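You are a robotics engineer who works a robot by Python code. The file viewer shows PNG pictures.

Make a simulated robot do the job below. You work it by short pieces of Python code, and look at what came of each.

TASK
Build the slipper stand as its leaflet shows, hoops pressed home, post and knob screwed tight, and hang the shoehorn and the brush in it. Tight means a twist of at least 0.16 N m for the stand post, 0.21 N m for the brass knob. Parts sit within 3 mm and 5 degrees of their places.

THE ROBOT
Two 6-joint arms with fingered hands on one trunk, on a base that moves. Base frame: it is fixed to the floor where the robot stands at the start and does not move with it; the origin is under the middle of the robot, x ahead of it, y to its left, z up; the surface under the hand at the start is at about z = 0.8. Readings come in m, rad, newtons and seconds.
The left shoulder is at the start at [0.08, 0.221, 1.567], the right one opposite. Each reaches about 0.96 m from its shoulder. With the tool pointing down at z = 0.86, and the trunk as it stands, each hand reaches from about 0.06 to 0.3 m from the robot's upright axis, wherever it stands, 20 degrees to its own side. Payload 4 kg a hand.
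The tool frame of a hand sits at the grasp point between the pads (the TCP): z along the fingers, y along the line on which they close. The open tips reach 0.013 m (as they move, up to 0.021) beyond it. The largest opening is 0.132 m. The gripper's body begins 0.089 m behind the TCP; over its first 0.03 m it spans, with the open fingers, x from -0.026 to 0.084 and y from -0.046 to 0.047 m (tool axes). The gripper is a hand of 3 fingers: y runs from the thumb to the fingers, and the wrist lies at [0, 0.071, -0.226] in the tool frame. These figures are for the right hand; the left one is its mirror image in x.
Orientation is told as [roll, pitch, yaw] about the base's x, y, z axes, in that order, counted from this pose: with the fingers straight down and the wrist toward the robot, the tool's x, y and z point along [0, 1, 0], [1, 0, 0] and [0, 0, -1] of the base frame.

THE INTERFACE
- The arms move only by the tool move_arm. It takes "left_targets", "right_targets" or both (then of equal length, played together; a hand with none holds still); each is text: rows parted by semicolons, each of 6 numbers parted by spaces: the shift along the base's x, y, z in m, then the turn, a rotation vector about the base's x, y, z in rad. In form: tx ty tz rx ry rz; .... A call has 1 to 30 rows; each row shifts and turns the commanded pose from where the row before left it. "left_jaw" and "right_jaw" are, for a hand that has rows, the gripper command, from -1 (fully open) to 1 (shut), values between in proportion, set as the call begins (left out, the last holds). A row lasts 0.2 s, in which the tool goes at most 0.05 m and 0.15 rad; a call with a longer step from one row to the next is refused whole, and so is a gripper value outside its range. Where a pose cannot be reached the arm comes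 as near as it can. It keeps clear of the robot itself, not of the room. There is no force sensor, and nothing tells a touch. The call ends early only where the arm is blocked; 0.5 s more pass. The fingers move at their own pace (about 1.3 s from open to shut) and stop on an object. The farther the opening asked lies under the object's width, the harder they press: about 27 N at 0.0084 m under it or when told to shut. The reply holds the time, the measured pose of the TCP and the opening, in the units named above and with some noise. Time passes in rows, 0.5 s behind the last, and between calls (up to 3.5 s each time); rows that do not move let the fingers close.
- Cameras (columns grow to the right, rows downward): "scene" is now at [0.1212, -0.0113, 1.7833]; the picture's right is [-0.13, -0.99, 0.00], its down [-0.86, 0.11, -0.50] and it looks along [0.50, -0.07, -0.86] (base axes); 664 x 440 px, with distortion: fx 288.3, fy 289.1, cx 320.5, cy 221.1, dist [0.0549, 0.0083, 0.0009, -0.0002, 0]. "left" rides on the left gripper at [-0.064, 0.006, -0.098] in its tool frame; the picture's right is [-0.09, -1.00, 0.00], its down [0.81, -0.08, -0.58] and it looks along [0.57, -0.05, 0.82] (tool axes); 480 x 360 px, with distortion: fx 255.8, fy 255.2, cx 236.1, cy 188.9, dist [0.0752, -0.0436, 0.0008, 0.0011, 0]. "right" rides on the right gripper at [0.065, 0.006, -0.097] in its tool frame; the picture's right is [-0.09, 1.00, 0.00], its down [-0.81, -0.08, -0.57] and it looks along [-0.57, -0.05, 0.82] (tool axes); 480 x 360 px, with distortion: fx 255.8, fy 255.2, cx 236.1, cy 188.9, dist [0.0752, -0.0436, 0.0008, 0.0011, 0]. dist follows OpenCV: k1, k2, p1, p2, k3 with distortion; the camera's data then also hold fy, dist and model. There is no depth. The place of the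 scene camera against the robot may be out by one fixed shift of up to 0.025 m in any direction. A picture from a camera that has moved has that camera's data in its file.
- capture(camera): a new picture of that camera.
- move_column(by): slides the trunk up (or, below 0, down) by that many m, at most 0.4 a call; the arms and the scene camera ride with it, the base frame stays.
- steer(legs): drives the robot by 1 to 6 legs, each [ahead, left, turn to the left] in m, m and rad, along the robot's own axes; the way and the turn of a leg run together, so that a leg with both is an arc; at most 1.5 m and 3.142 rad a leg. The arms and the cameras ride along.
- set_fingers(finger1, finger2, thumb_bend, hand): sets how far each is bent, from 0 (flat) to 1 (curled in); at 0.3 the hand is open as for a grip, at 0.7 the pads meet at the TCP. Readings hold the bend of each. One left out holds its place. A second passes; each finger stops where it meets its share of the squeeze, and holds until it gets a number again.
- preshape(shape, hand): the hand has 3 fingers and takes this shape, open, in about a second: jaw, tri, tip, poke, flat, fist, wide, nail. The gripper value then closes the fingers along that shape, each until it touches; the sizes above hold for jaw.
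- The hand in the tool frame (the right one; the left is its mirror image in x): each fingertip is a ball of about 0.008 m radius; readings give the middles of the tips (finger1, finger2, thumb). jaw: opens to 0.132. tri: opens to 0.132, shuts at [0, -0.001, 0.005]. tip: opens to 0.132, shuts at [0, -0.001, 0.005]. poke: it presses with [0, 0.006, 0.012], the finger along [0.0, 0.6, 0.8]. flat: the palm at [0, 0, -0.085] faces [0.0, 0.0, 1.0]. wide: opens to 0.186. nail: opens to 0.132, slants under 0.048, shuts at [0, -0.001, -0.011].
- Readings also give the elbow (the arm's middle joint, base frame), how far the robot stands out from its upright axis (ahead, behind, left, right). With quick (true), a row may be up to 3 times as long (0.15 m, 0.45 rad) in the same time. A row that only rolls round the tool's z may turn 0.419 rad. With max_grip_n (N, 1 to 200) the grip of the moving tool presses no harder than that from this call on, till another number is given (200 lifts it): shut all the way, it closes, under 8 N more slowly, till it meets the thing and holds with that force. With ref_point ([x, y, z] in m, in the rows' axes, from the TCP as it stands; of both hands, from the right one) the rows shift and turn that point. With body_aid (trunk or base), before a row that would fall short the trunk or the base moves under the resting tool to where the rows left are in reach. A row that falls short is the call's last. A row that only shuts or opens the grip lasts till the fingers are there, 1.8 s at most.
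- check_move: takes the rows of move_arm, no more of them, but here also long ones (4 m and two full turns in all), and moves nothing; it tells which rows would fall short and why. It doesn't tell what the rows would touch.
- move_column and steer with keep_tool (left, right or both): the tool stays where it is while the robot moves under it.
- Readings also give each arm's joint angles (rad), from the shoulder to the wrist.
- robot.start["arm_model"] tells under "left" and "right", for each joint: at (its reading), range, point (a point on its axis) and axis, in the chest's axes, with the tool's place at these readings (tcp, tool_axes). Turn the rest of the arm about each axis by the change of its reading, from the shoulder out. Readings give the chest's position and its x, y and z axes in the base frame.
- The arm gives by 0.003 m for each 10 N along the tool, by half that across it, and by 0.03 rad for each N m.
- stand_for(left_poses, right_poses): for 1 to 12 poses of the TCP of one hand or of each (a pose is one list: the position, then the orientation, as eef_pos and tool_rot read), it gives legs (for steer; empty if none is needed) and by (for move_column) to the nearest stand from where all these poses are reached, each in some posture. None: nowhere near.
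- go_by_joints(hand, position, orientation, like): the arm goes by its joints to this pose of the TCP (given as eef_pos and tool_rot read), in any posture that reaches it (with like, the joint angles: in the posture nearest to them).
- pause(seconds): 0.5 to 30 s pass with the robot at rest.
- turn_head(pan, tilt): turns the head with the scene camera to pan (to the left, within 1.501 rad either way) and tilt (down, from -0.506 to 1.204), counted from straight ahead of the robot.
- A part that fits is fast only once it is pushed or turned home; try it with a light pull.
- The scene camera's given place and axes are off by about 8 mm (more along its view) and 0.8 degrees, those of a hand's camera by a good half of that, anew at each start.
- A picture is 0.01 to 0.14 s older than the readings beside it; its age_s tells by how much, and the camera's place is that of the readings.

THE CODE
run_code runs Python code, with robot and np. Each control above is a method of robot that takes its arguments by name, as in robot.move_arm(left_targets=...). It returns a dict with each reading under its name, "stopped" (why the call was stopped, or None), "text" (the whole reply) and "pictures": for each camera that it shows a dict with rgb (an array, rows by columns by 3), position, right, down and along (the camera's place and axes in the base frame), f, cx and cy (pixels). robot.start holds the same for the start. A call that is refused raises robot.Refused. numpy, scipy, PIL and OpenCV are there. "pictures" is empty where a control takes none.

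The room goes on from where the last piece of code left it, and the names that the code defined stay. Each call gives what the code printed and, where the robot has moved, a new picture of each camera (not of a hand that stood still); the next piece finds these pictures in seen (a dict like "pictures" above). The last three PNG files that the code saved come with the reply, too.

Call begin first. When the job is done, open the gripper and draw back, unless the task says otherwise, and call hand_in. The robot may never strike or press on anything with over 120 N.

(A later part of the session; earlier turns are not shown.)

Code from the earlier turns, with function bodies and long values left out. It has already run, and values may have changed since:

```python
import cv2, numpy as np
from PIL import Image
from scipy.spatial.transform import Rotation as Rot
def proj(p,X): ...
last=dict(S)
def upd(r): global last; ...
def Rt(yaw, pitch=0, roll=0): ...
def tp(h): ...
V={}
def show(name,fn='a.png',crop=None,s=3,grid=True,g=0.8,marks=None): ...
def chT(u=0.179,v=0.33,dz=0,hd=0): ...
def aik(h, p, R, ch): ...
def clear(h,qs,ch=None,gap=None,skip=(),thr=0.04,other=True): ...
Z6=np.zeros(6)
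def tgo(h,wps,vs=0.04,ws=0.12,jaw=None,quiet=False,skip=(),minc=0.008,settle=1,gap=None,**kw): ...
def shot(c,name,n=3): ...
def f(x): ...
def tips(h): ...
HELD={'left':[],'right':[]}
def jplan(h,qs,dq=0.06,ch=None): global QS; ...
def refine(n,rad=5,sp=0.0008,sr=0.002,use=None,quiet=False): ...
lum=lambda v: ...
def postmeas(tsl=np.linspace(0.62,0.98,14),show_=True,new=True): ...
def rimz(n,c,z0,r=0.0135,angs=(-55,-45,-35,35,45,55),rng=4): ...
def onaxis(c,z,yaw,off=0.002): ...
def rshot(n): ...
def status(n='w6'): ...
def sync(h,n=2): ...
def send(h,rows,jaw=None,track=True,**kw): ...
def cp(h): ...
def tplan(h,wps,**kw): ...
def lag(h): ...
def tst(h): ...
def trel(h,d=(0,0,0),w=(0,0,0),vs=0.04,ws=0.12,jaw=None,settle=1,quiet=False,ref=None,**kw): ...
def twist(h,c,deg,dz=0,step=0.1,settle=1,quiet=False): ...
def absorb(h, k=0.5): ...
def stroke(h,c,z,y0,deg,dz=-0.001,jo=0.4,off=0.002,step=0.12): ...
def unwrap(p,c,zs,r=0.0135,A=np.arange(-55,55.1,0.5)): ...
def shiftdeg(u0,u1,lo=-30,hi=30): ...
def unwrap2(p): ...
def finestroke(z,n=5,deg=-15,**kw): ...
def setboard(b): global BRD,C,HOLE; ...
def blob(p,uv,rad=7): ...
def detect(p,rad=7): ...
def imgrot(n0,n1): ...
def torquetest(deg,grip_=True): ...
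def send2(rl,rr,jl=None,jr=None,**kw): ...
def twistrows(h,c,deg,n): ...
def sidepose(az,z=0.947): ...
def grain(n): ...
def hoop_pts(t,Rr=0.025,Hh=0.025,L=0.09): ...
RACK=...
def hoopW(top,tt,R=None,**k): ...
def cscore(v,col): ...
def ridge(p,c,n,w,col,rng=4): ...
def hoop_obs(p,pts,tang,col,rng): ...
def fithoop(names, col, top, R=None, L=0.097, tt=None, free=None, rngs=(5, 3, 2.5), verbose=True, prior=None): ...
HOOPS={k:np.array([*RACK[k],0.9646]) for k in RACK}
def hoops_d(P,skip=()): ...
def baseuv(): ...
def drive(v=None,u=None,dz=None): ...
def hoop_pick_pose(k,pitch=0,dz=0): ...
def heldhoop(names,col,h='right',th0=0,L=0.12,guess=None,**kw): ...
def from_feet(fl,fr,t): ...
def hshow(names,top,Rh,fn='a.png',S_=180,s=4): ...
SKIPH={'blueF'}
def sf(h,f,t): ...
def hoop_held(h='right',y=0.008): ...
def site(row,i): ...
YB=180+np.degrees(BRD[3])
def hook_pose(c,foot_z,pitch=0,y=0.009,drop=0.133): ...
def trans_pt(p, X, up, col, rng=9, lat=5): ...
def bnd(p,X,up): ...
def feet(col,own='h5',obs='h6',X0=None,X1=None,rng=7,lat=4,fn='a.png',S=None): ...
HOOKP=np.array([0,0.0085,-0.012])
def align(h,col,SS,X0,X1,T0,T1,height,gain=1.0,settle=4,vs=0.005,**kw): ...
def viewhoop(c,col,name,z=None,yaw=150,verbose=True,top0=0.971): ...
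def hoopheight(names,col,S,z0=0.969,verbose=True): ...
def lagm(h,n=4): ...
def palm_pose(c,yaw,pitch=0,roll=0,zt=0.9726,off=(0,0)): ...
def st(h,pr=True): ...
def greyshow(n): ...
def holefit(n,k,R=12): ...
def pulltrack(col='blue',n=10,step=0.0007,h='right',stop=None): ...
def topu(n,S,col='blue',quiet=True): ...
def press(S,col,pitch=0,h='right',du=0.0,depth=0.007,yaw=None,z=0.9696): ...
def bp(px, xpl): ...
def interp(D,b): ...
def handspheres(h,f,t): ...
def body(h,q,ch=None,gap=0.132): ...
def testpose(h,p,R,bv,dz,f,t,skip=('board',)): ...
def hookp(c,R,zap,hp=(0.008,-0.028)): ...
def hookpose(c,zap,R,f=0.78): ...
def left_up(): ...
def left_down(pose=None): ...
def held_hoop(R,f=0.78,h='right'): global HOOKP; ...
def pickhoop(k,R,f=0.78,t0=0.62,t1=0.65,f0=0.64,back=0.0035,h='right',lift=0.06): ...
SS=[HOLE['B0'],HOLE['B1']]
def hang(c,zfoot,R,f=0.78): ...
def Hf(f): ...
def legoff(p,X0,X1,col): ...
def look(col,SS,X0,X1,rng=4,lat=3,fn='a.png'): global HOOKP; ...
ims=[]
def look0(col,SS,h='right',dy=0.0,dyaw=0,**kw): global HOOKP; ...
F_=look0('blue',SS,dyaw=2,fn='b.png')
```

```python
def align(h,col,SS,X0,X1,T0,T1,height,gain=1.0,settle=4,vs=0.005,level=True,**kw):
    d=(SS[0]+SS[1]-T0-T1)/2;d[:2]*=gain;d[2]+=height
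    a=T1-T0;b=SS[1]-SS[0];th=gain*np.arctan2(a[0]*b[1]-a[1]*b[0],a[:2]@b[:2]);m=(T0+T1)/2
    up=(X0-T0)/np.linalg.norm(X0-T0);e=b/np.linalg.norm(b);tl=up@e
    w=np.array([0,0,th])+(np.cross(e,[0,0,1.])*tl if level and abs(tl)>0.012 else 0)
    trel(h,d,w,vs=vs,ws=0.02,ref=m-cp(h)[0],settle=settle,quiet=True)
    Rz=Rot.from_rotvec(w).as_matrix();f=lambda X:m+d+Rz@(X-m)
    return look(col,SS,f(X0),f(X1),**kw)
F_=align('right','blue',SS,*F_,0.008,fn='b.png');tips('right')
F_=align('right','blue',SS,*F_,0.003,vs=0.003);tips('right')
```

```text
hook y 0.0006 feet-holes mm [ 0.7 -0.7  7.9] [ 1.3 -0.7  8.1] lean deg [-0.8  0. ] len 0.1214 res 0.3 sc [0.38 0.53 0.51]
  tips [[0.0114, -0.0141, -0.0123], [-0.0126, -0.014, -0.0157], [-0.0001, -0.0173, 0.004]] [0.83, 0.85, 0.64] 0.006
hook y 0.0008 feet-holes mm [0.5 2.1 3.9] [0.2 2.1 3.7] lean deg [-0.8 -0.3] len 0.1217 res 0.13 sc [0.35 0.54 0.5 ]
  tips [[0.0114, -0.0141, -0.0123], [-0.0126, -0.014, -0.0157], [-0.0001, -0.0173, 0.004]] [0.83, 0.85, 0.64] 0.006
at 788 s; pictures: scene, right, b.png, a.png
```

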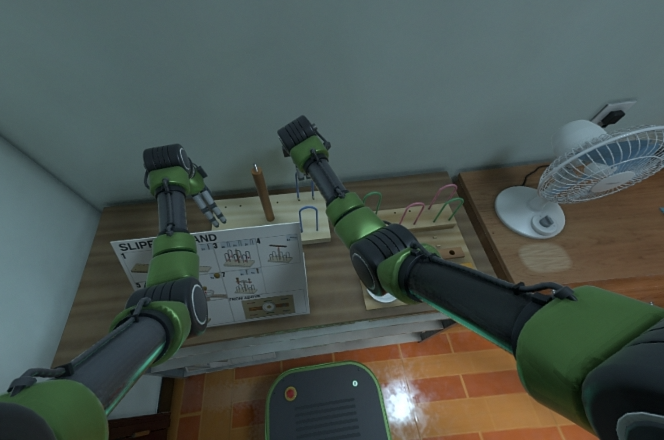

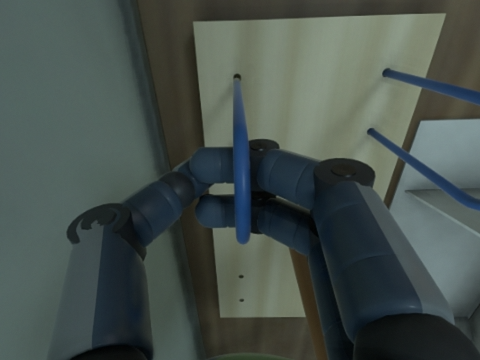

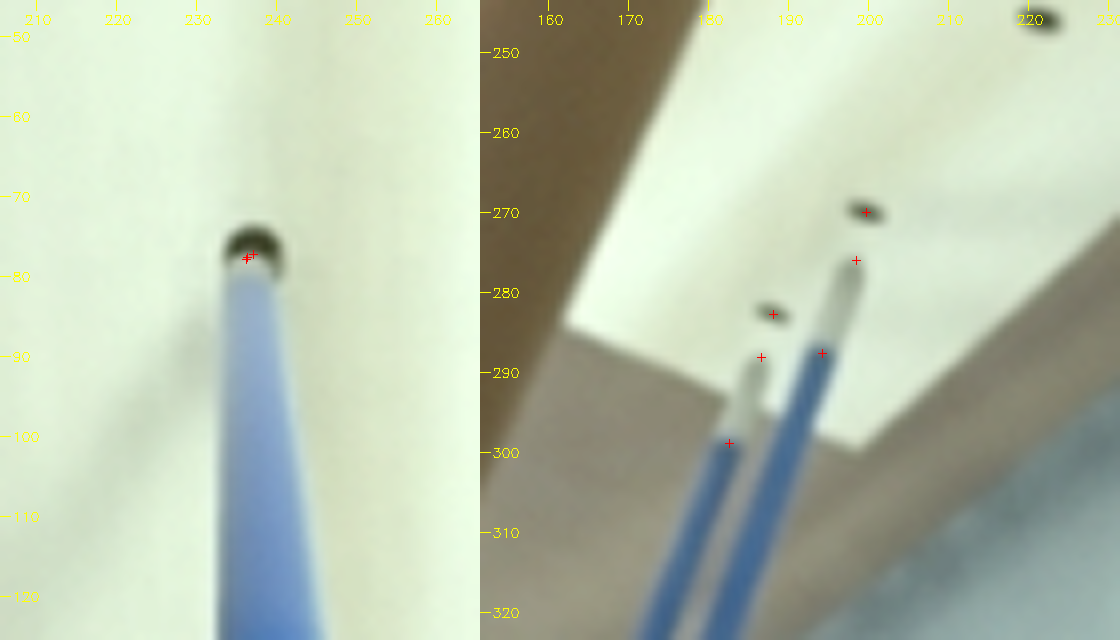

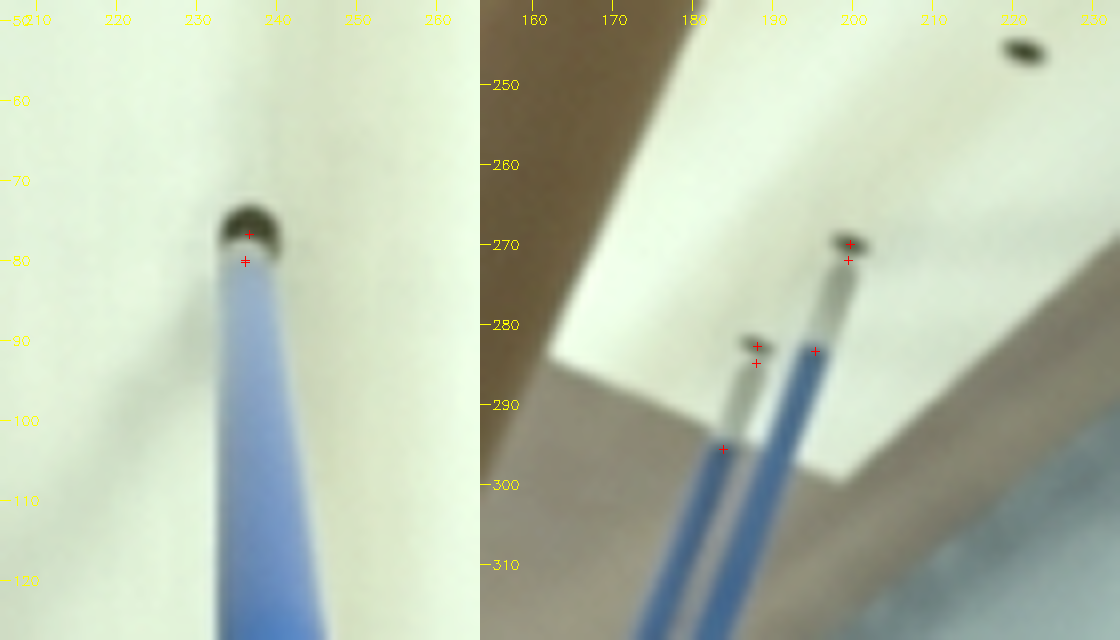

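```python
F_=align('right','blue',SS,*F_,0.0025,gain=0.85,vs=0.003);tips('right')
```

```text
hook y 0.0007 feet-holes mm [ 0.9 -0.1  2.2] [ 0.3 -0.1  2.6] lean deg [-0.7 -0.4] len 0.1214 res 0.14 sc [0.32 0.51 0.5 ]
  tips [[0.0112, -0.0137, -0.0133], [-0.0126, -0.014, -0.0157], [-0.0001, -0.0173, 0.004]] [0.83, 0.85, 0.64] 0.006
at 789 s; pictures: scene, a.png
```

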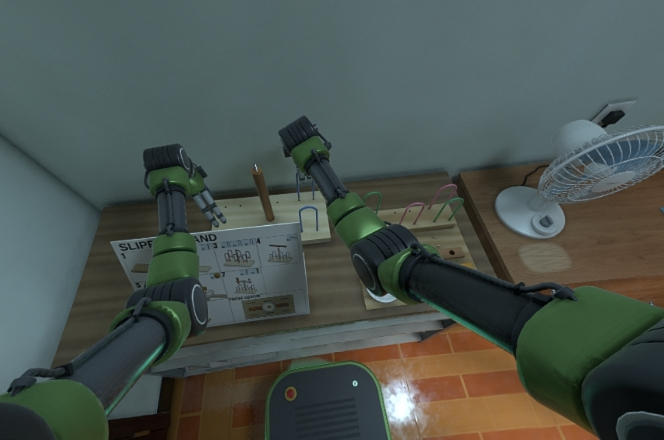

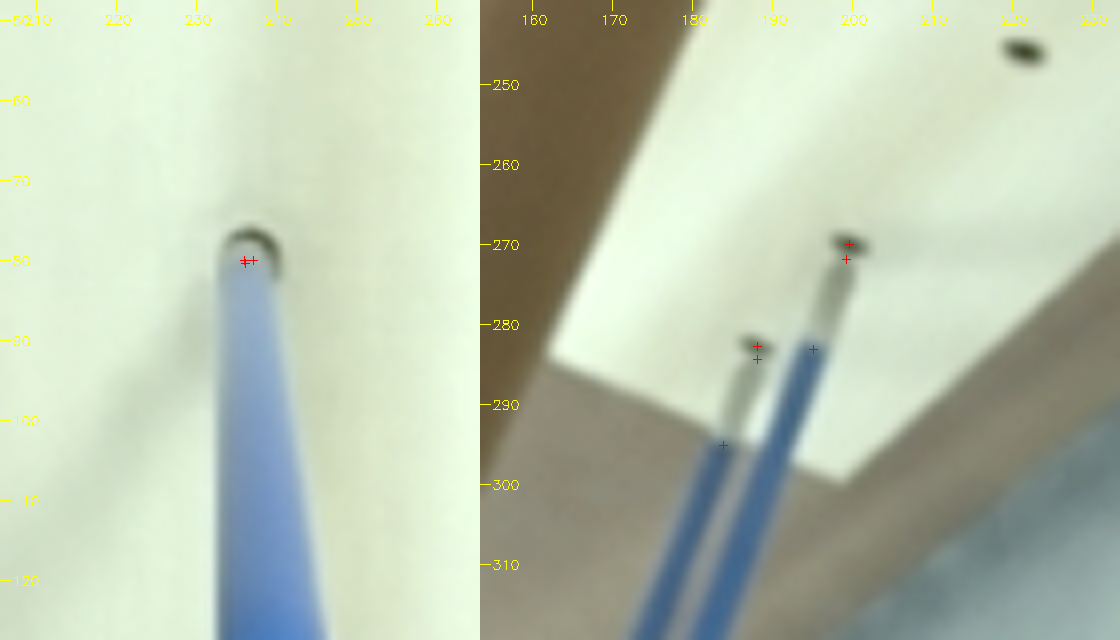

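```python
F_=align('right','blue',SS,*F_,-0.004,gain=0.8,vs=0.002,level=False);tips('right')
```

```text
hook y 0.0011 feet-holes mm [-0.7 -0.1 -4.5] [-0.3 -0.1 -3.9] lean deg [-0.9 -0.7] len 0.1213 res 0.22 sc [0.31 0.44 0.49]
  tips [[0.0112, -0.0137, -0.0133], [-0.0126, -0.014, -0.0157], [-0.0001, -0.0173, 0.004]] [0.83, 0.85, 0.64] 0.006
at 791 s; pictures: scene, right, a.png
```

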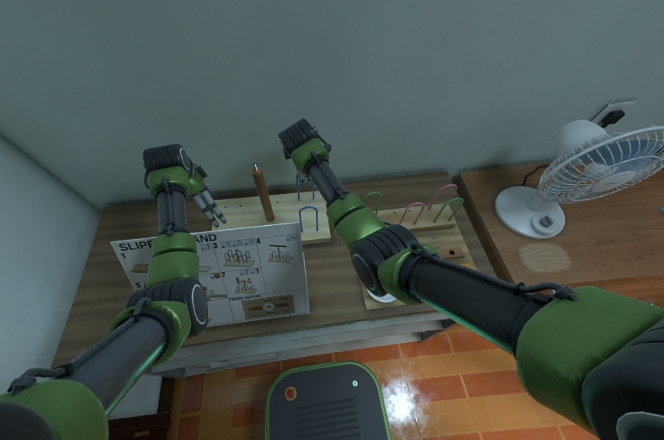

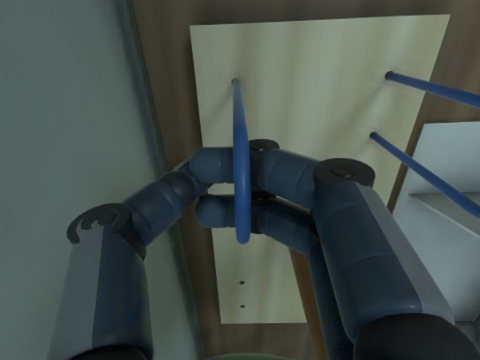

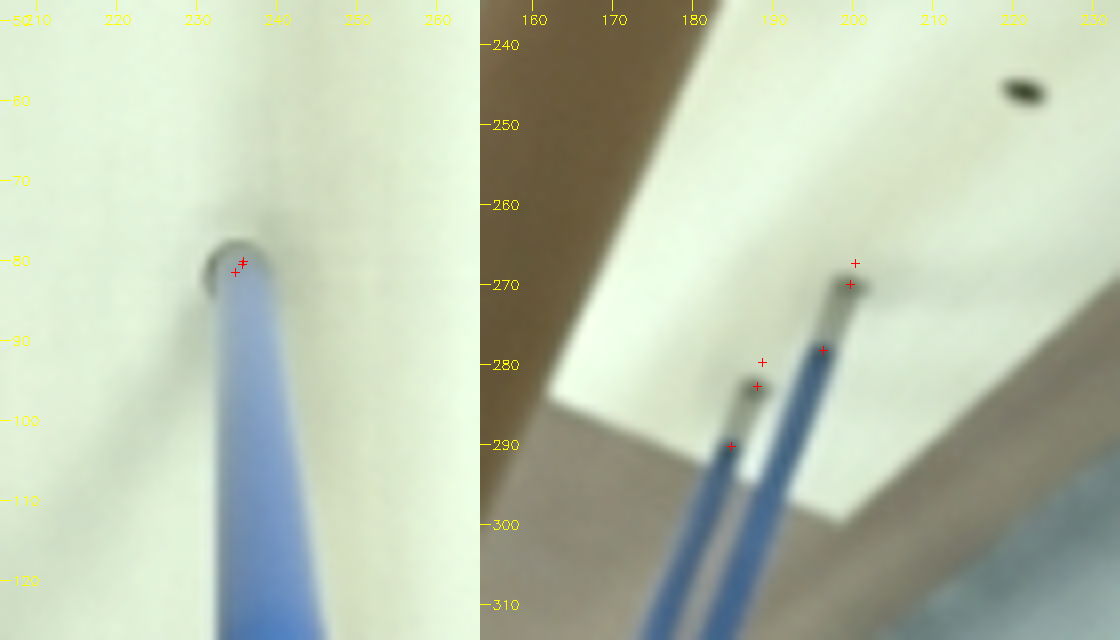

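```python
def finish(SS,col,pitch=0,yaw=None,f=0.62,t=0.6,h='right',down=0.018,du=0.0):
    trel(h,(0,0,-down),vs=0.003,quiet=True,settle=2)
    shot('left','l',3);q=proj(V['l'],[(SS[0]+SS[1])/2])[0].astype(int);im=show('l',None,(q[0]-30,q[1]-30,q[0]+30,q[1]+40),8)
    HELD[h]=[];sf(h,0.72,t+0.02);sf(h,f,t)
    shot(h,'r',3);print('loose lean',topu('r',SS,col))
    Image.fromarray(im).save('a.png');show('r','b.png',(120,20,400,260),3)
finish(SS,'blue')
```

```text
tips [[0.0122, -0.0016, -0.0044], [-0.0117, -0.004, -0.0067], [0.0004, -0.0228, 0.0045]] [0.76, 0.78, 0.62] 0.0094
  tips [[0.0124, 0.0195, 0.0046], [-0.0113, 0.0172, 0.0034], [-0.0006, -0.0246, 0.0042]] [0.64, 0.65, 0.6] 0.0307
loose lean [6.3 6.3 6.5 5.4]
at 797 s; pictures: scene, right, a.png, b.png
```

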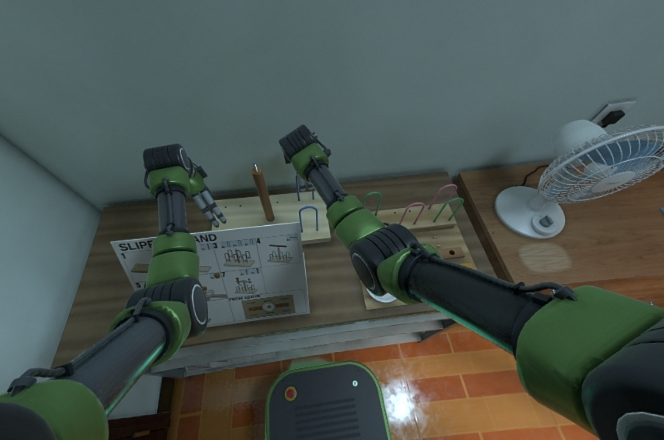

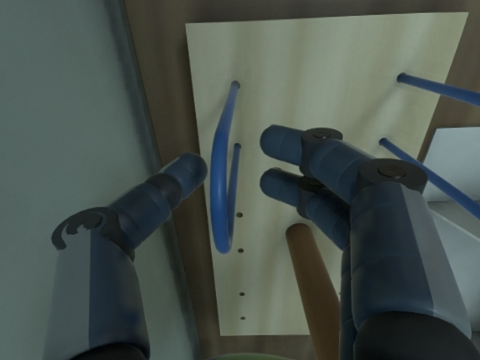

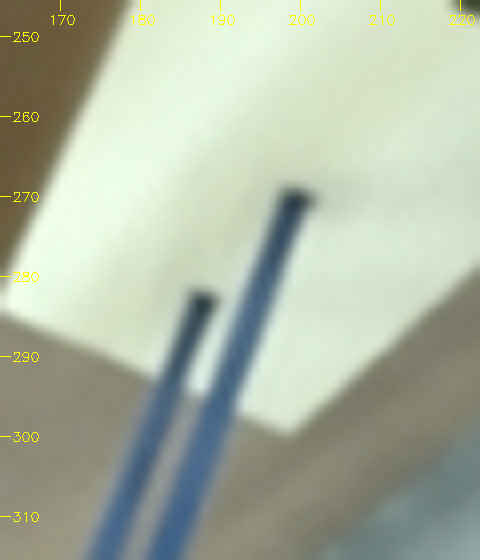

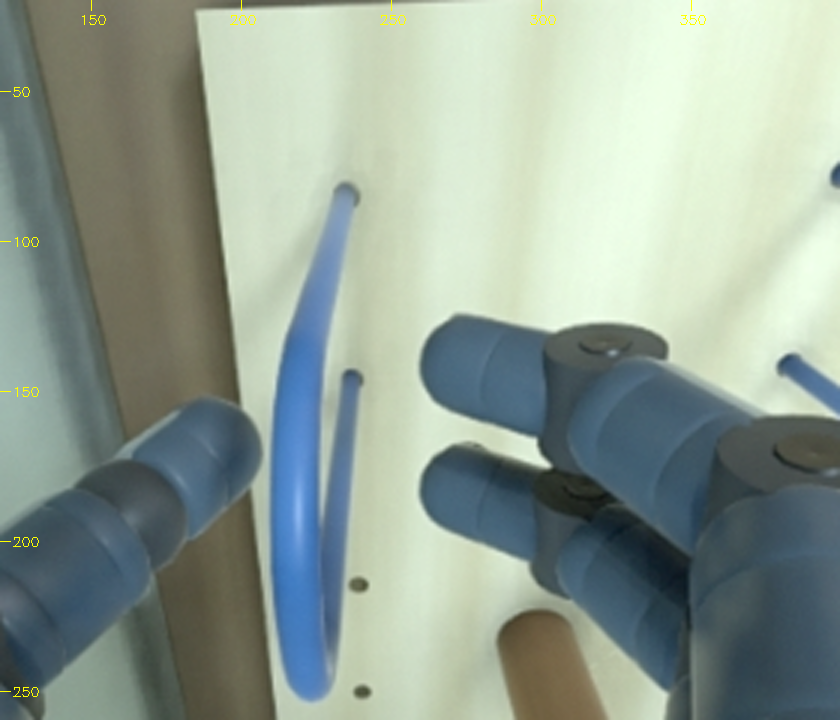

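```python
send('right',[Z6],jaw=0.5)
press(SS,'blue')
HOOPS['B0']=np.r_[site('B',0)[:2],0.9696]
show('r','a.png',(140,20,440,220),3);pass
```

```text
cmd z 0.9751 meas 0.9768 lag [ 0.1  0.   1.7 -5.1 -1.6  1.9] tips y [ 9.3  8.6 -6.6] z [3.8 3.8 2.9]
cmd z 0.9681 meas 0.9763 lag [ 2.2  0.4  8.2 -4.6 -6.9  2.6] tips y [ 9.3  7.7 -6.9] z [3.8 3.6 3.9]
pressed [-0.7 -0.6 -0.5 -0.4]
cmd z 0.9911 meas 0.9906 lag [-0.9  1.2 -0.5 -4.9  0.9  1.4] tips y [ 4.9  5.  -0.1] z [3.2 3.5 1. ]
released [-0.8 -0.6 -0.4 -0.2]
at 808 s; pictures: scene, right, a.png
```

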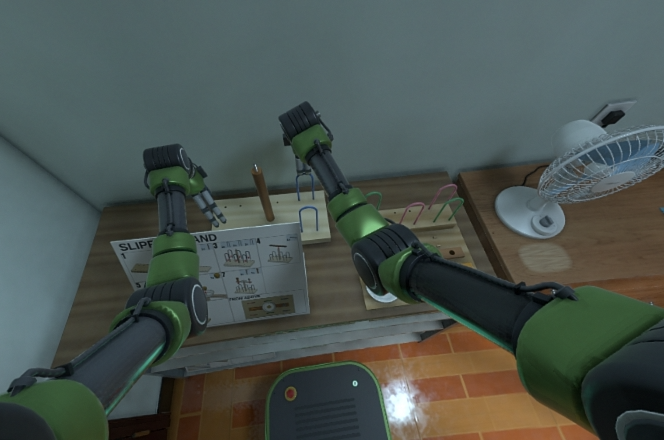

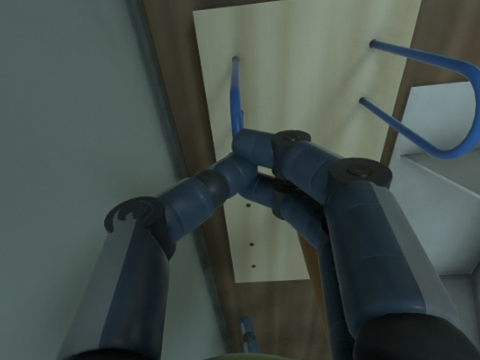

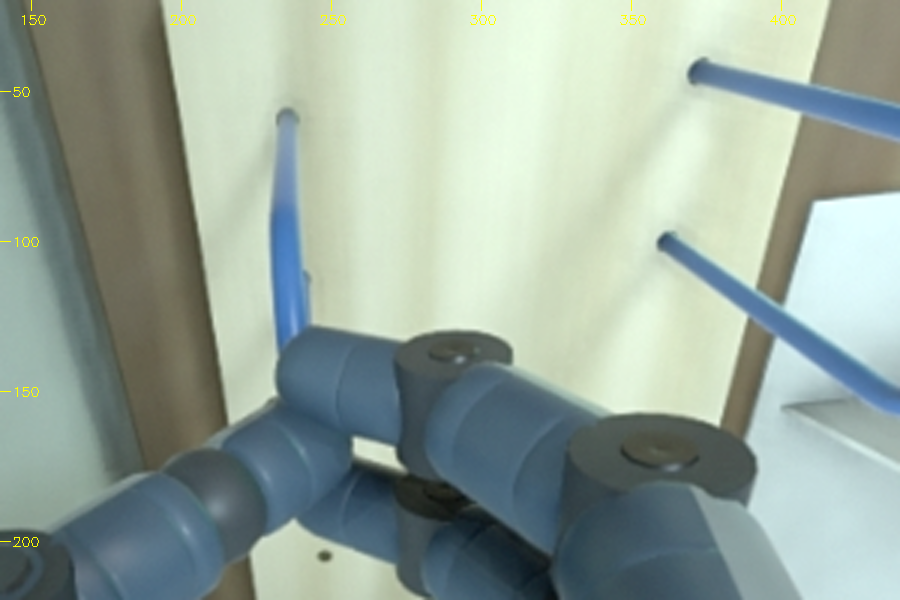

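```python
def press2(S,col,h='right',target=11.0):
    z0=cp(h)[0][2]
    for i in range(4):
        L,T=st(h)
        if L[2]>=target-0.7: break
        trel(h,(0,0,-min(0.007,(target+0.3-L[2])/1000)),vs=0.002,quiet=True)
    shot(h,'r',3);print('pressed',topu('r',S,col));R=cp(h)[1]
    trel(h,np.array([0,0,L[2]/1000+0.001]),vs=0.004,quiet=True,settle=0);trel(h,-0.012*R[:,2],vs=0.004,quiet=True);st(h)
    shot(h,'r',3);t_=topu('r',S,col);print('released',t_);return t_
def press(S,col,pitch=0,h='right',du=0.0,yaw=None,z=0.9696):
    cc=(S[0]+S[1])/2;R=Rt(YB if yaw is None else yaw,pitch);ap=np.array([cc[0]+du,cc[1],z]);p=ap-0.0062*R[:,2]
    tgo(h,[(p,R)],vs=0.006,settle=2,quiet=True,skip=('hoops',),minc=0.0)
    send(h,[Z6],jaw=1,max_grip_n=200);return press2(S,col,h)
trel('right',(0,0,-0.013),vs=0.003,quiet=True)
press2(SS,'blue')
show('r','a.png',(140,20,440,220),3);pass
```

```text
cmd z 0.9781 meas 0.9807 lag [-1.   1.5  2.6 -5.2 -0.8  0.9] tips y [4.1 2.6 2. ] z [ 2.7  3.3 -0.1]
cmd z 0.9711 meas 0.9804 lag [-0.9  1.9  9.3 -4.7 -3.8  2.7] tips y [2.6 2.5 2.5] z [1.8 1.5 0.4]
cmd z 0.9691 meas 0.9801 lag [-1.1  1.8 11.  -4.2 -6.2  2.7] tips y [2.6 2.5 3. ] z [ 1.8  1.5 -0.9]
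pressed [1.6 1.2 0.8 0.4]
cmd z 0.9931 meas 0.9925 lag [-0.9  0.5 -0.6 -5.1  0.6  2. ] tips y [2.6 2.7 2.8] z [1.8 3.2 0.2]
released [-0.5 -0.4 -0.3 -0.1]
at 814 s; pictures: scene, a.png
```

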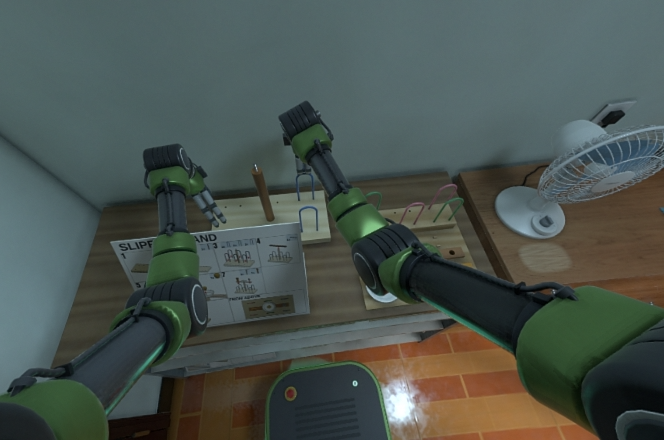

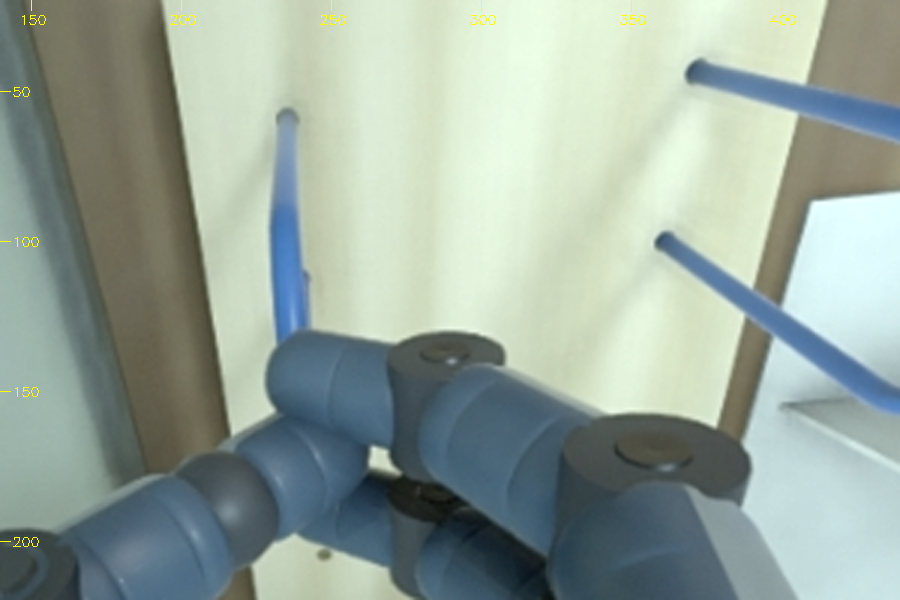

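```python
p=cp('right')[0]
tgo('right',[(np.r_[p[:2],1.03],Rt(YB)),([0.78,0.23,1.05],Rt(YB))],vs=0.025,quiet=True,minc=0.0)
send('right',[Z6],jaw=0.55,max_grip_n=4)
left_up()
drive(v=0.11,dz=0.0)
tst('right');tst('left')
RG=Rt(0,-16);P,_=hookpose(RACK['greenB'],0.9646,RG,0.86)
wps=[([0.78,0.06,1.10],Rt(135,-8)),([0.78,0.10,1.08],Rt(90,-14)),([0.78,0.119,1.06],Rt(45,-16)),(np.r_[P[:2],1.03],RG)]
tplan('right',wps,ws=0.12)
for z in(0.93,1.0,1.13): print(z,testpose('right',np.r_[P[:2],z],RG,0.11,0,0.86,0.65,skip=('hoops',)))
for u_,pt in((0.775,-16),(0.80,-16),(0.80,-22),(0.78,-25)): print(u_,pt,testpose('right',np.r_[u_,0.119,1.12],Rt(0,pt),0.11,0,0.86,0.65,skip=('hoops',)))
```

```text
base [0.1827 0.1099 1.5637] heading 0.04
right t 825.1 uvz [0.7793 0.0112 1.1492] rpy [  0.1   0.  179.1] gap 0.0315 lag [-0.5 -0.1 -0.4 -0.5  0.4 -0. ]
left t 825.1 uvz [0.8292 0.3592 1.2795] rpy [   4.4   -2.4 -150.1] gap 0.1308 lag [ 0.1  0.6 -0.1  1.2 -0.3 -0.2]
plan rows 28 err 0.0388 margin 0.00 q [-0.4082  0.5914  0.      1.0457  0.1807 -2.0071  0.459 ] {'hoops': (np.float64(0.033), 'ttip', 25)}
0.93 m0.33 el0.63 
1.0 m0.06 el0.98 
1.13 unreach
0.775 -16 unreach
0.8 -16 unreach
0.8 -22 unreach
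0.78 -25 unreach
at 825 s; pictures: scene, right, left
```

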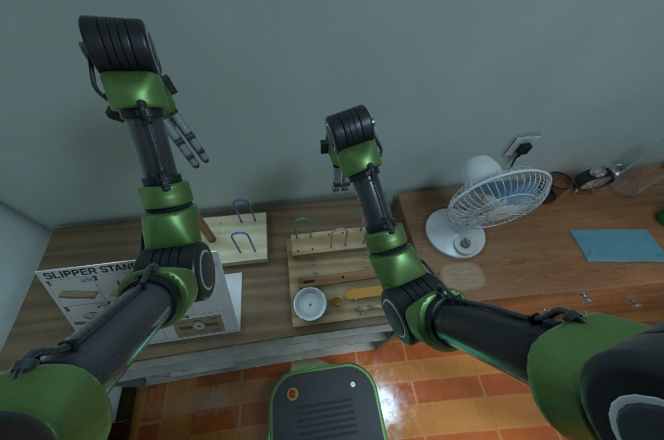

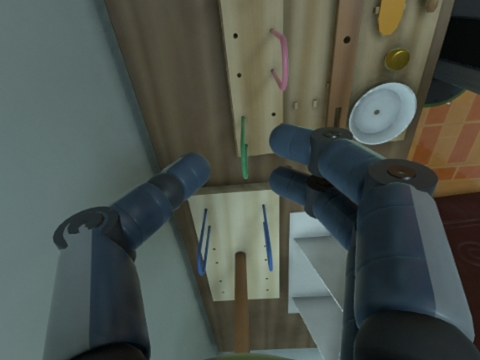

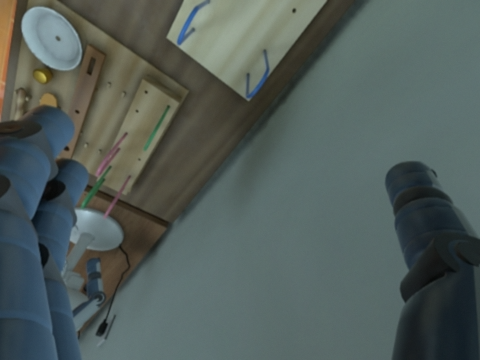

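```python
ch=chT(0.183,0.0,0.0)
for pit in(-16,-20):
  for z in(1.12,1.06,1.02,0.97,0.925):
    print('pitch',pit,'z',z)
    for u_ in(0.765,0.79,0.82):
        s=''
        for dv in np.arange(-0.1,0.26,0.025):
            q,e,m=aik('right',[u_,dv,z],Rt(0,pit),ch);s+='#' if e<1e-3 and m>0.03 and q[3]>0.3 else '.'
        print('  ',u_,s)
print(np.arange(-0.1,0.26,0.025).round(3))
```

```text
pitch -16 z 1.12
   0.765 ............##.
   0.79 ...........##..
   0.82 ..........#....
pitch -16 z 1.06
   0.765 ..........###..
   0.79 ........###....
   0.82 .......###.....
pitch -16 z 1.02
   0.765 .......#####...
   0.79 ......####.....
   0.82 ...#####.......
pitch -16 z 0.97
   0.765 ..########.....
   0.79 ########.......
   0.82 ######.........
pitch -16 z 0.925
   0.765 ########.......
   0.79 ######.........
   0.82 ###............
pitch -20 z 1.12
   0.765 ............###
   0.79 ...........###.
   0.82 ..........##...
pitch -20 z 1.06
   0.765 .........####..
   0.79 ........####...
   0.82 ......#####....
pitch -20 z 1.02
   0.765 ......######...
   0.79 .....######....
   0.82 ..#######......
pitch -20 z 0.97
   0.765 ###########....
   0.79 #########......
   0.82 #######........
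pitch -20 z 0.925
   0.765 #########......
   0.79 #######........
   0.82 #####..........
[-0.1   -0.075 -0.05  -0.025 -0.     0.025  0.05   0.075  0.1    0.125  0.15   0.175  0.2    0.225  0.25 ]
at 825 s; pictures: none, as the robot has not moved
```

```python
drive(v=0.07)
best=None
for dv in(0.1,0.14,0.18):
  for z in(1.01,1.03):
    for u_ in(0.77,0.79):
        v_=0.07+dv
        wps=[([0.78,0.08,1.10],Rt(150,-5)),([u_,v_,z],Rt(110,-12)),([u_,v_,z],Rt(55,-16)),([u_,v_,z],RG)]
        rows,e,m=tplan('right',wps,verbose=False);cl=clear('right',QS)
        print(dv,z,u_,round(e,4),round(m,2),round(min(q[3] for q in QS),2),cl)
```

```text
base [0.1829 0.0706 1.5647] heading 0.05
0.1 1.01 0.77 0.0 0.08 0.69 {'hoops': (np.float64(0.035), 'ttip', 13), 'otherarm': (np.float64(-0.009), 'wrist', 19)}
0.1 1.01 0.79 0.0 0.18 0.47 {'hoops': (np.float64(0.033), 'ttip', 17), 'otherarm': (np.float64(-0.014), 'wrist', 17)}
0.1 1.03 0.77 0.0 0.0 0.79 {'otherarm': (np.float64(-0.021), 'wrist', 18)}
0.1 1.03 0.79 0.0 0.08 0.62 {'otherarm': (np.float64(-0.027), 'wrist', 16)}
0.14 1.01 0.77 0.0012 0.18 0.21 {'otherarm': (np.float64(-0.031), 'wrist', 21)}
0.14 1.01 0.79 0.0124 0.18 0.21 {'otherarm': (np.float64(-0.033), 'wrist', 20)}
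0.14 1.03 0.77 0.0 0.12 0.5 {'otherarm': (np.float64(-0.048), 'wrist', 21)}
0.14 1.03 0.79 0.0054 0.18 0.21 {'otherarm': (np.float64(-0.051), 'wrist', 19)}
0.18 1.01 0.77 0.0202 0.18 0.21 {'leaf': (np.float64(0.035), 'cam', 20), 'otherarm': (np.float64(-0.041), 'wrist', 24)}
0.18 1.01 0.79 0.031 0.18 0.21 {'otherarm': (np.float64(-0.045), 'wrist', 22)}
0.18 1.03 0.77 0.0133 0.06 0.1 {'otherarm': (np.float64(-0.06), 'wrist', 24)}
0.18 1.03 0.79 0.0242 0.18 0.21 {'otherarm': (np.float64(-0.063), 'wrist', 22)}
at 828 s; pictures: scene, right, left
```

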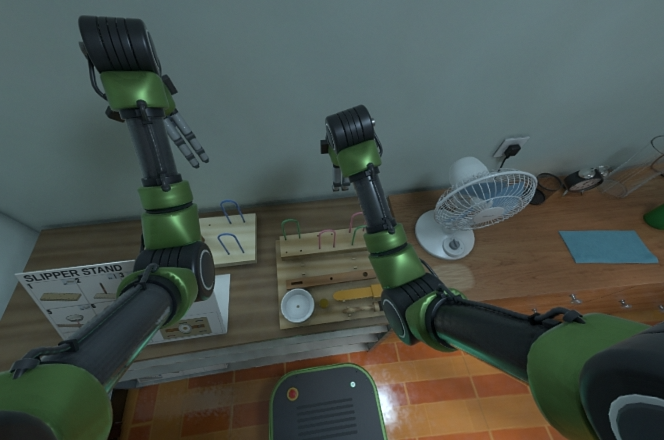

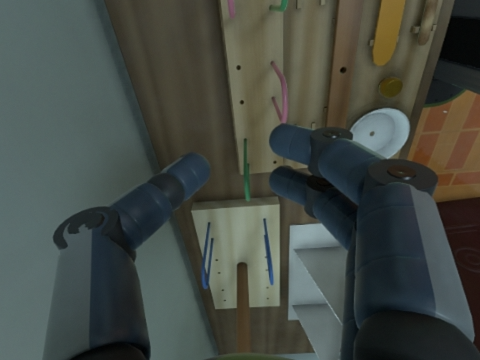

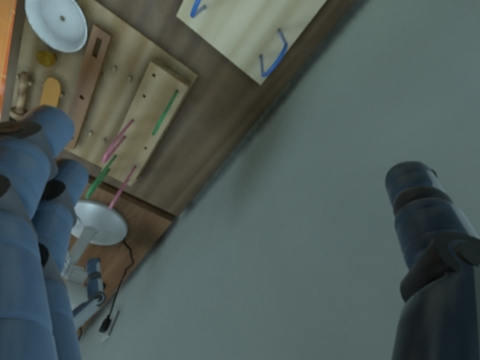

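```python
tgo('left',[([0.80,0.44,1.26],Rt(-135,0,-8))],vs=0.04)
wps=[([0.78,0.08,1.10],Rt(150,-5)),([0.785,0.17,1.01],Rt(110,-12)),([0.785,0.17,1.01],Rt(55,-16)),([0.785,0.17,1.01],RG)]
tgo('right',wps,vs=0.03,ws=0.12,settle=2)
P,_=hookpose(RACK['greenB'],0.9646,RG,0.86)
tgo('right',[(np.r_[P[:2],0.995],RG)],vs=0.02,settle=3)
shot('right','r',3)
mk=np.vstack([proj(V['r'],hoopW(np.r_[RACK[kk],0.9646],np.linspace(-2,2,13),L=0.097)) for kk in('greenB',)])
show('r','a.png',(100,0,380,260),4,marks=mk);print(last['right_joint angles'])
```

```text
left t 829.3 uvz [0.7986 0.4409 1.2592] rpy [   5.7   -5.7 -135.5] gap 0.1308 lag [-1.3  0.9 -0.8 -1.7  0.3 -4.5]
near {'hoops': (np.float64(0.033), 'ttip', 16)}
right t 836.1 uvz [0.7849 0.1682 1.0106] rpy [ -0.2 -15.7   0.1] gap 0.0315 lag [-0.1 -1.8  0.6 -2.9  5.2  0.5]
near {'hoops': (np.float64(0.015), 'ttip', 2)}
right t 837.3 uvz [0.785  0.1167 0.9964] rpy [ -0.3 -15.8  -0. ] gap 0.0315 lag [ 0.3 -2.3  1.4 -4.8  4.3 -2.1]
[-0.468, 0.634, 0.0, 0.904, 0.195, -1.909, 0.499]
at 837 s; pictures: scene, right, left, a.png
```

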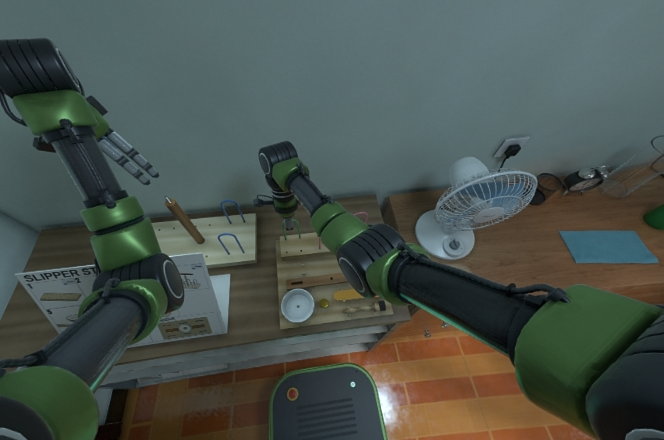

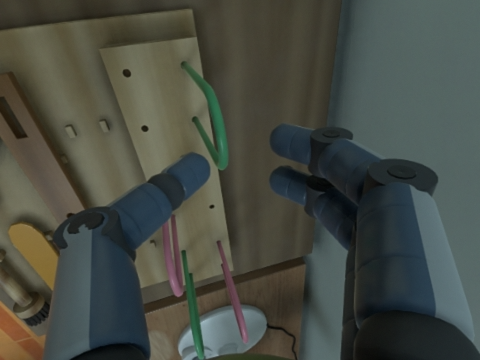

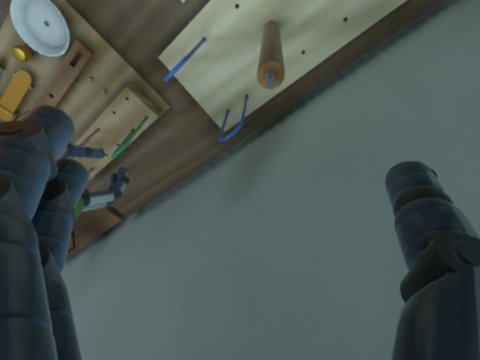

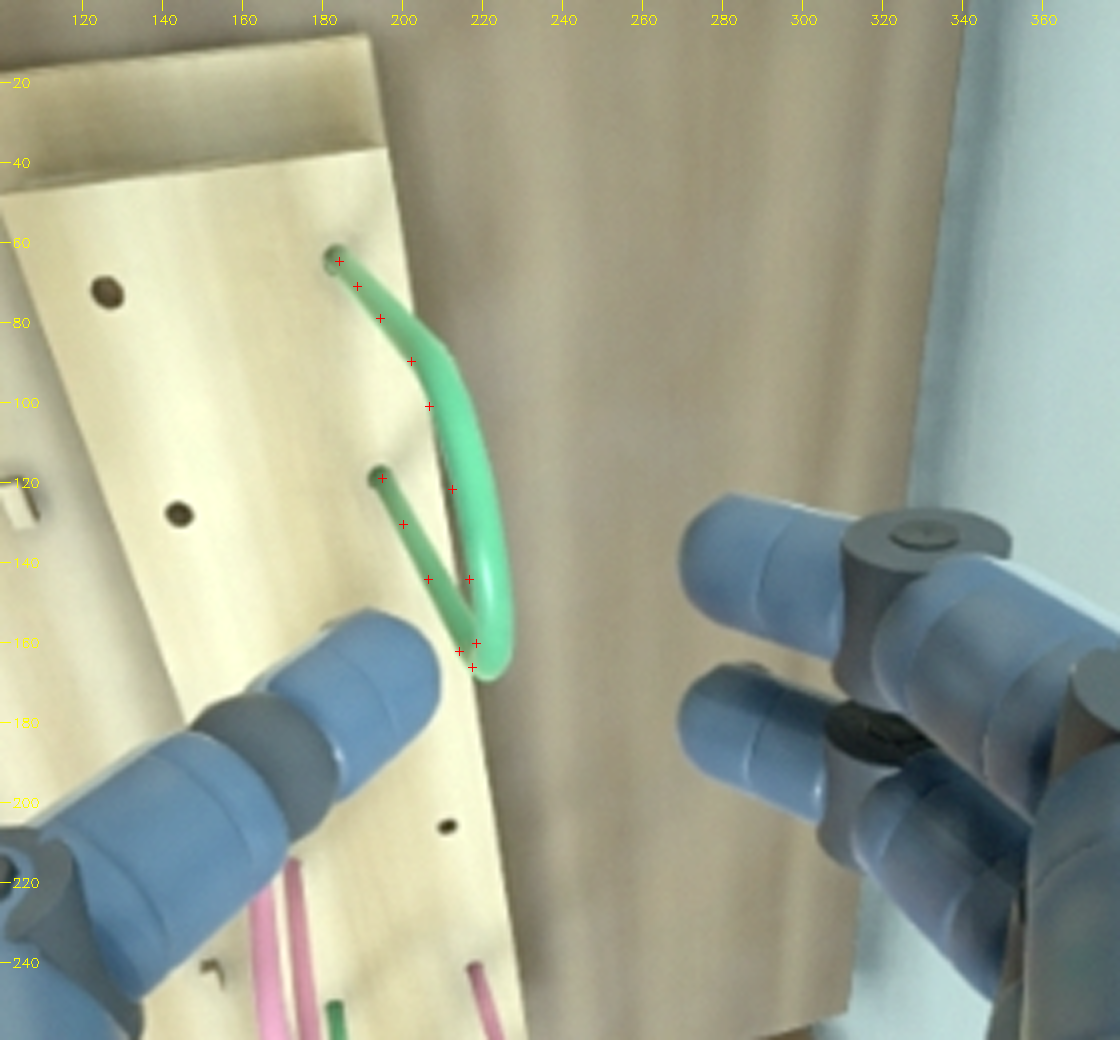

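```python
def pickhoop(k,R,f=0.78,t0=0.62,t1=0.65,f0=0.64,back=0.0035,h='right',lift=0.06,dolift=True):
    send(h,[Z6],max_grip_n=4)
    P,_=hookpose(RACK[k],0.9646-0.003,R,f);n=R[:,1].copy();n[2]=0;n/=np.linalg.norm(n)
    SKIPH.add(k);P0=P+back*n
    print(absorb(h,0.6).round(1))
    tgo(h,[(np.r_[P0[:2],0.995],R)],vs=0.02,quiet=True,minc=0.0)
    sf(h,f0,t0)
    tgo(h,[(P0,R)],vs=0.012,minc=-0.003,settle=2)
    if abs(absorb(h,0.6)[1])>1.2: tgo(h,[(P0,R)],vs=0.012,minc=-0.003,settle=2)
    sf(h,0.74,t0 if t0<0.6 else 0.66);trel(h,P-P0,vs=0.004,quiet=True)
    if f>0.8: sf(h,0.80,t0 if t0<0.6 else t1)
    sf(h,f,t1)
    shot(h,'k0',2)
    if dolift:
        trel(h,(0,0,0.01),vs=0.004,quiet=True,settle=0);trel(h,(0,0,lift-0.01),vs=0.008,settle=2);tips(h)
    HOOPS.pop(k,None);held_hoop(R,f,h);shot(h,'k1',2)
    Image.fromarray(np.hstack([show(x,None,(100,0,380,280),3) for x in('k0','k1')])).save('a.png')
RACK['greenB']=(0.7815,0.119)
pickhoop('greenB',RG,f=0.86,t0=0.58,t1=0.66,back=0.0,lift=0.058)
```

```text
[-0.5 -1.   0.9 -3.9  5.1 -0.3]
  tips [[0.0116, 0.0183, 0.0051], [-0.0118, 0.0173, 0.0054], [-0.0002, -0.0306, 0.004]] [0.64, 0.64, 0.57] 0.0347
right t 842.7 uvz [0.7863 0.1191 0.9279] rpy [ -0. -16.  -0.] gap 0.0347 lag [-0.2  0.2  2.2 -0.   0.3 -0.7]
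  tips [[0.0128, 0.0034, 0.0015], [-0.0122, 0.0033, 0.0009], [0.0005, -0.031, 0.0035]] [0.73, 0.73, 0.57] 0.0207
  tips [[0.0128, -0.0063, -0.0058], [-0.0119, -0.0064, -0.0061], [0.0005, -0.031, 0.0035]] [0.79, 0.78, 0.57] 0.0128
  tips [[0.0119, -0.0127, -0.0117], [-0.0117, -0.0123, -0.0122], [-0.0002, -0.017, 0.0048]] [0.83, 0.83, 0.66] 0.006
right t 853.8 uvz [0.7854 0.1183 0.983 ] rpy [ -0. -16.  -0.] gap 0.0067 lag [-1.  -1.  -1.4 -0.2  0.3 -0.9]
  tips [[0.0126, -0.0127, -0.0128], [-0.0123, -0.0148, -0.0155], [0.0001, -0.0168, 0.0044]] [0.83, 0.85, 0.66] 0.0067
at 854 s; pictures: scene, right, a.png
```

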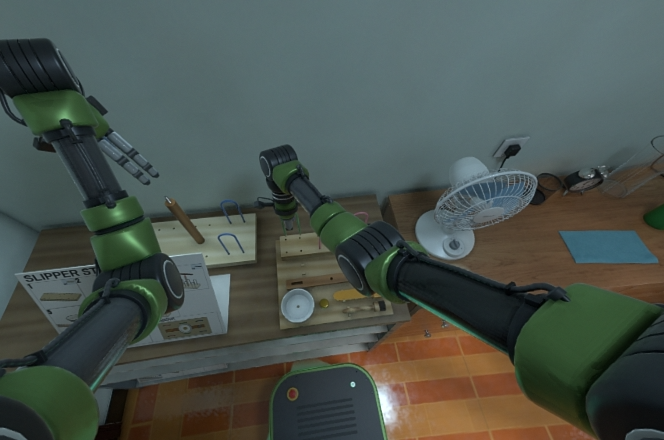

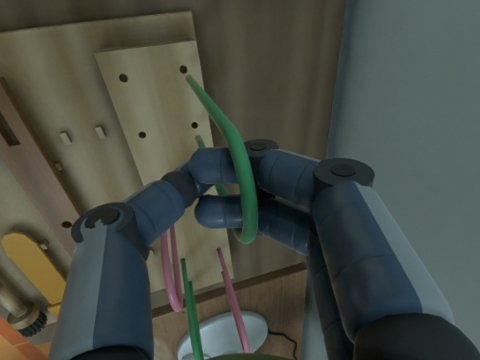

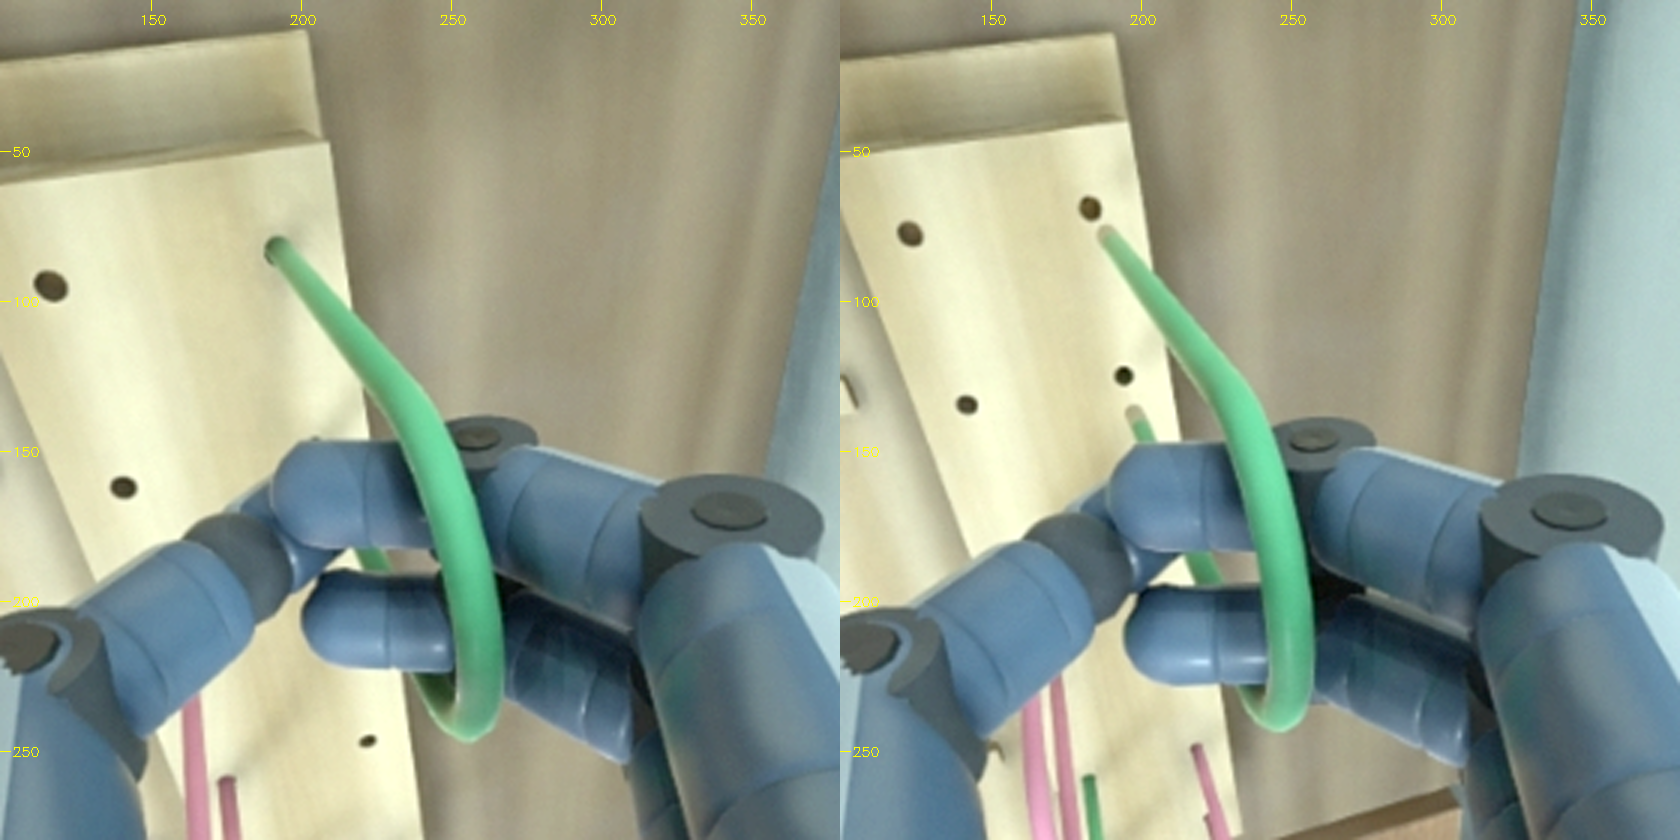

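```python
tgo('right',[([0.786,0.145,1.01],RG)],vs=0.012,settle=2)
drive(v=0.19);tips('right')
shot('right','r',2);show('r','b.png',None,2)
drive(v=0.31);tst('right');tips('right')
shot('right','r',2);show('r','a.png',None,2);pass
```

```text
near {'rack': (np.float64(0.026), 'held', 0)}
right t 855.2 uvz [0.7869 0.1443 1.0092] rpy [ -0. -16.  -0.] gap 0.0065 lag [ 0.9 -0.7 -0.8 -0.   0.3 -0.7]
base [0.1836 0.1895 1.5642] heading 0.06
  tips [[0.012, -0.0136, -0.0141], [-0.012, -0.0153, -0.0178], [0.0001, -0.0168, 0.0044]] [0.84, 0.86, 0.66] 0.0071
base [0.1831 0.3107 1.5645] heading 0.05
right t 873.6 uvz [0.7869 0.3843 1.0088] rpy [ -0. -16.  -0.] gap 0.0087 lag [ 0.1 -0.9 -0.3  0.6  0.6 -0.7]
  tips [[0.0125, -0.0139, -0.0154], [-0.012, -0.0153, -0.0178], [0.0001, -0.0175, 0.004]] [0.84, 0.86, 0.66] 0.0087
at 874 s; pictures: scene, right, left, b.png, a.png
```

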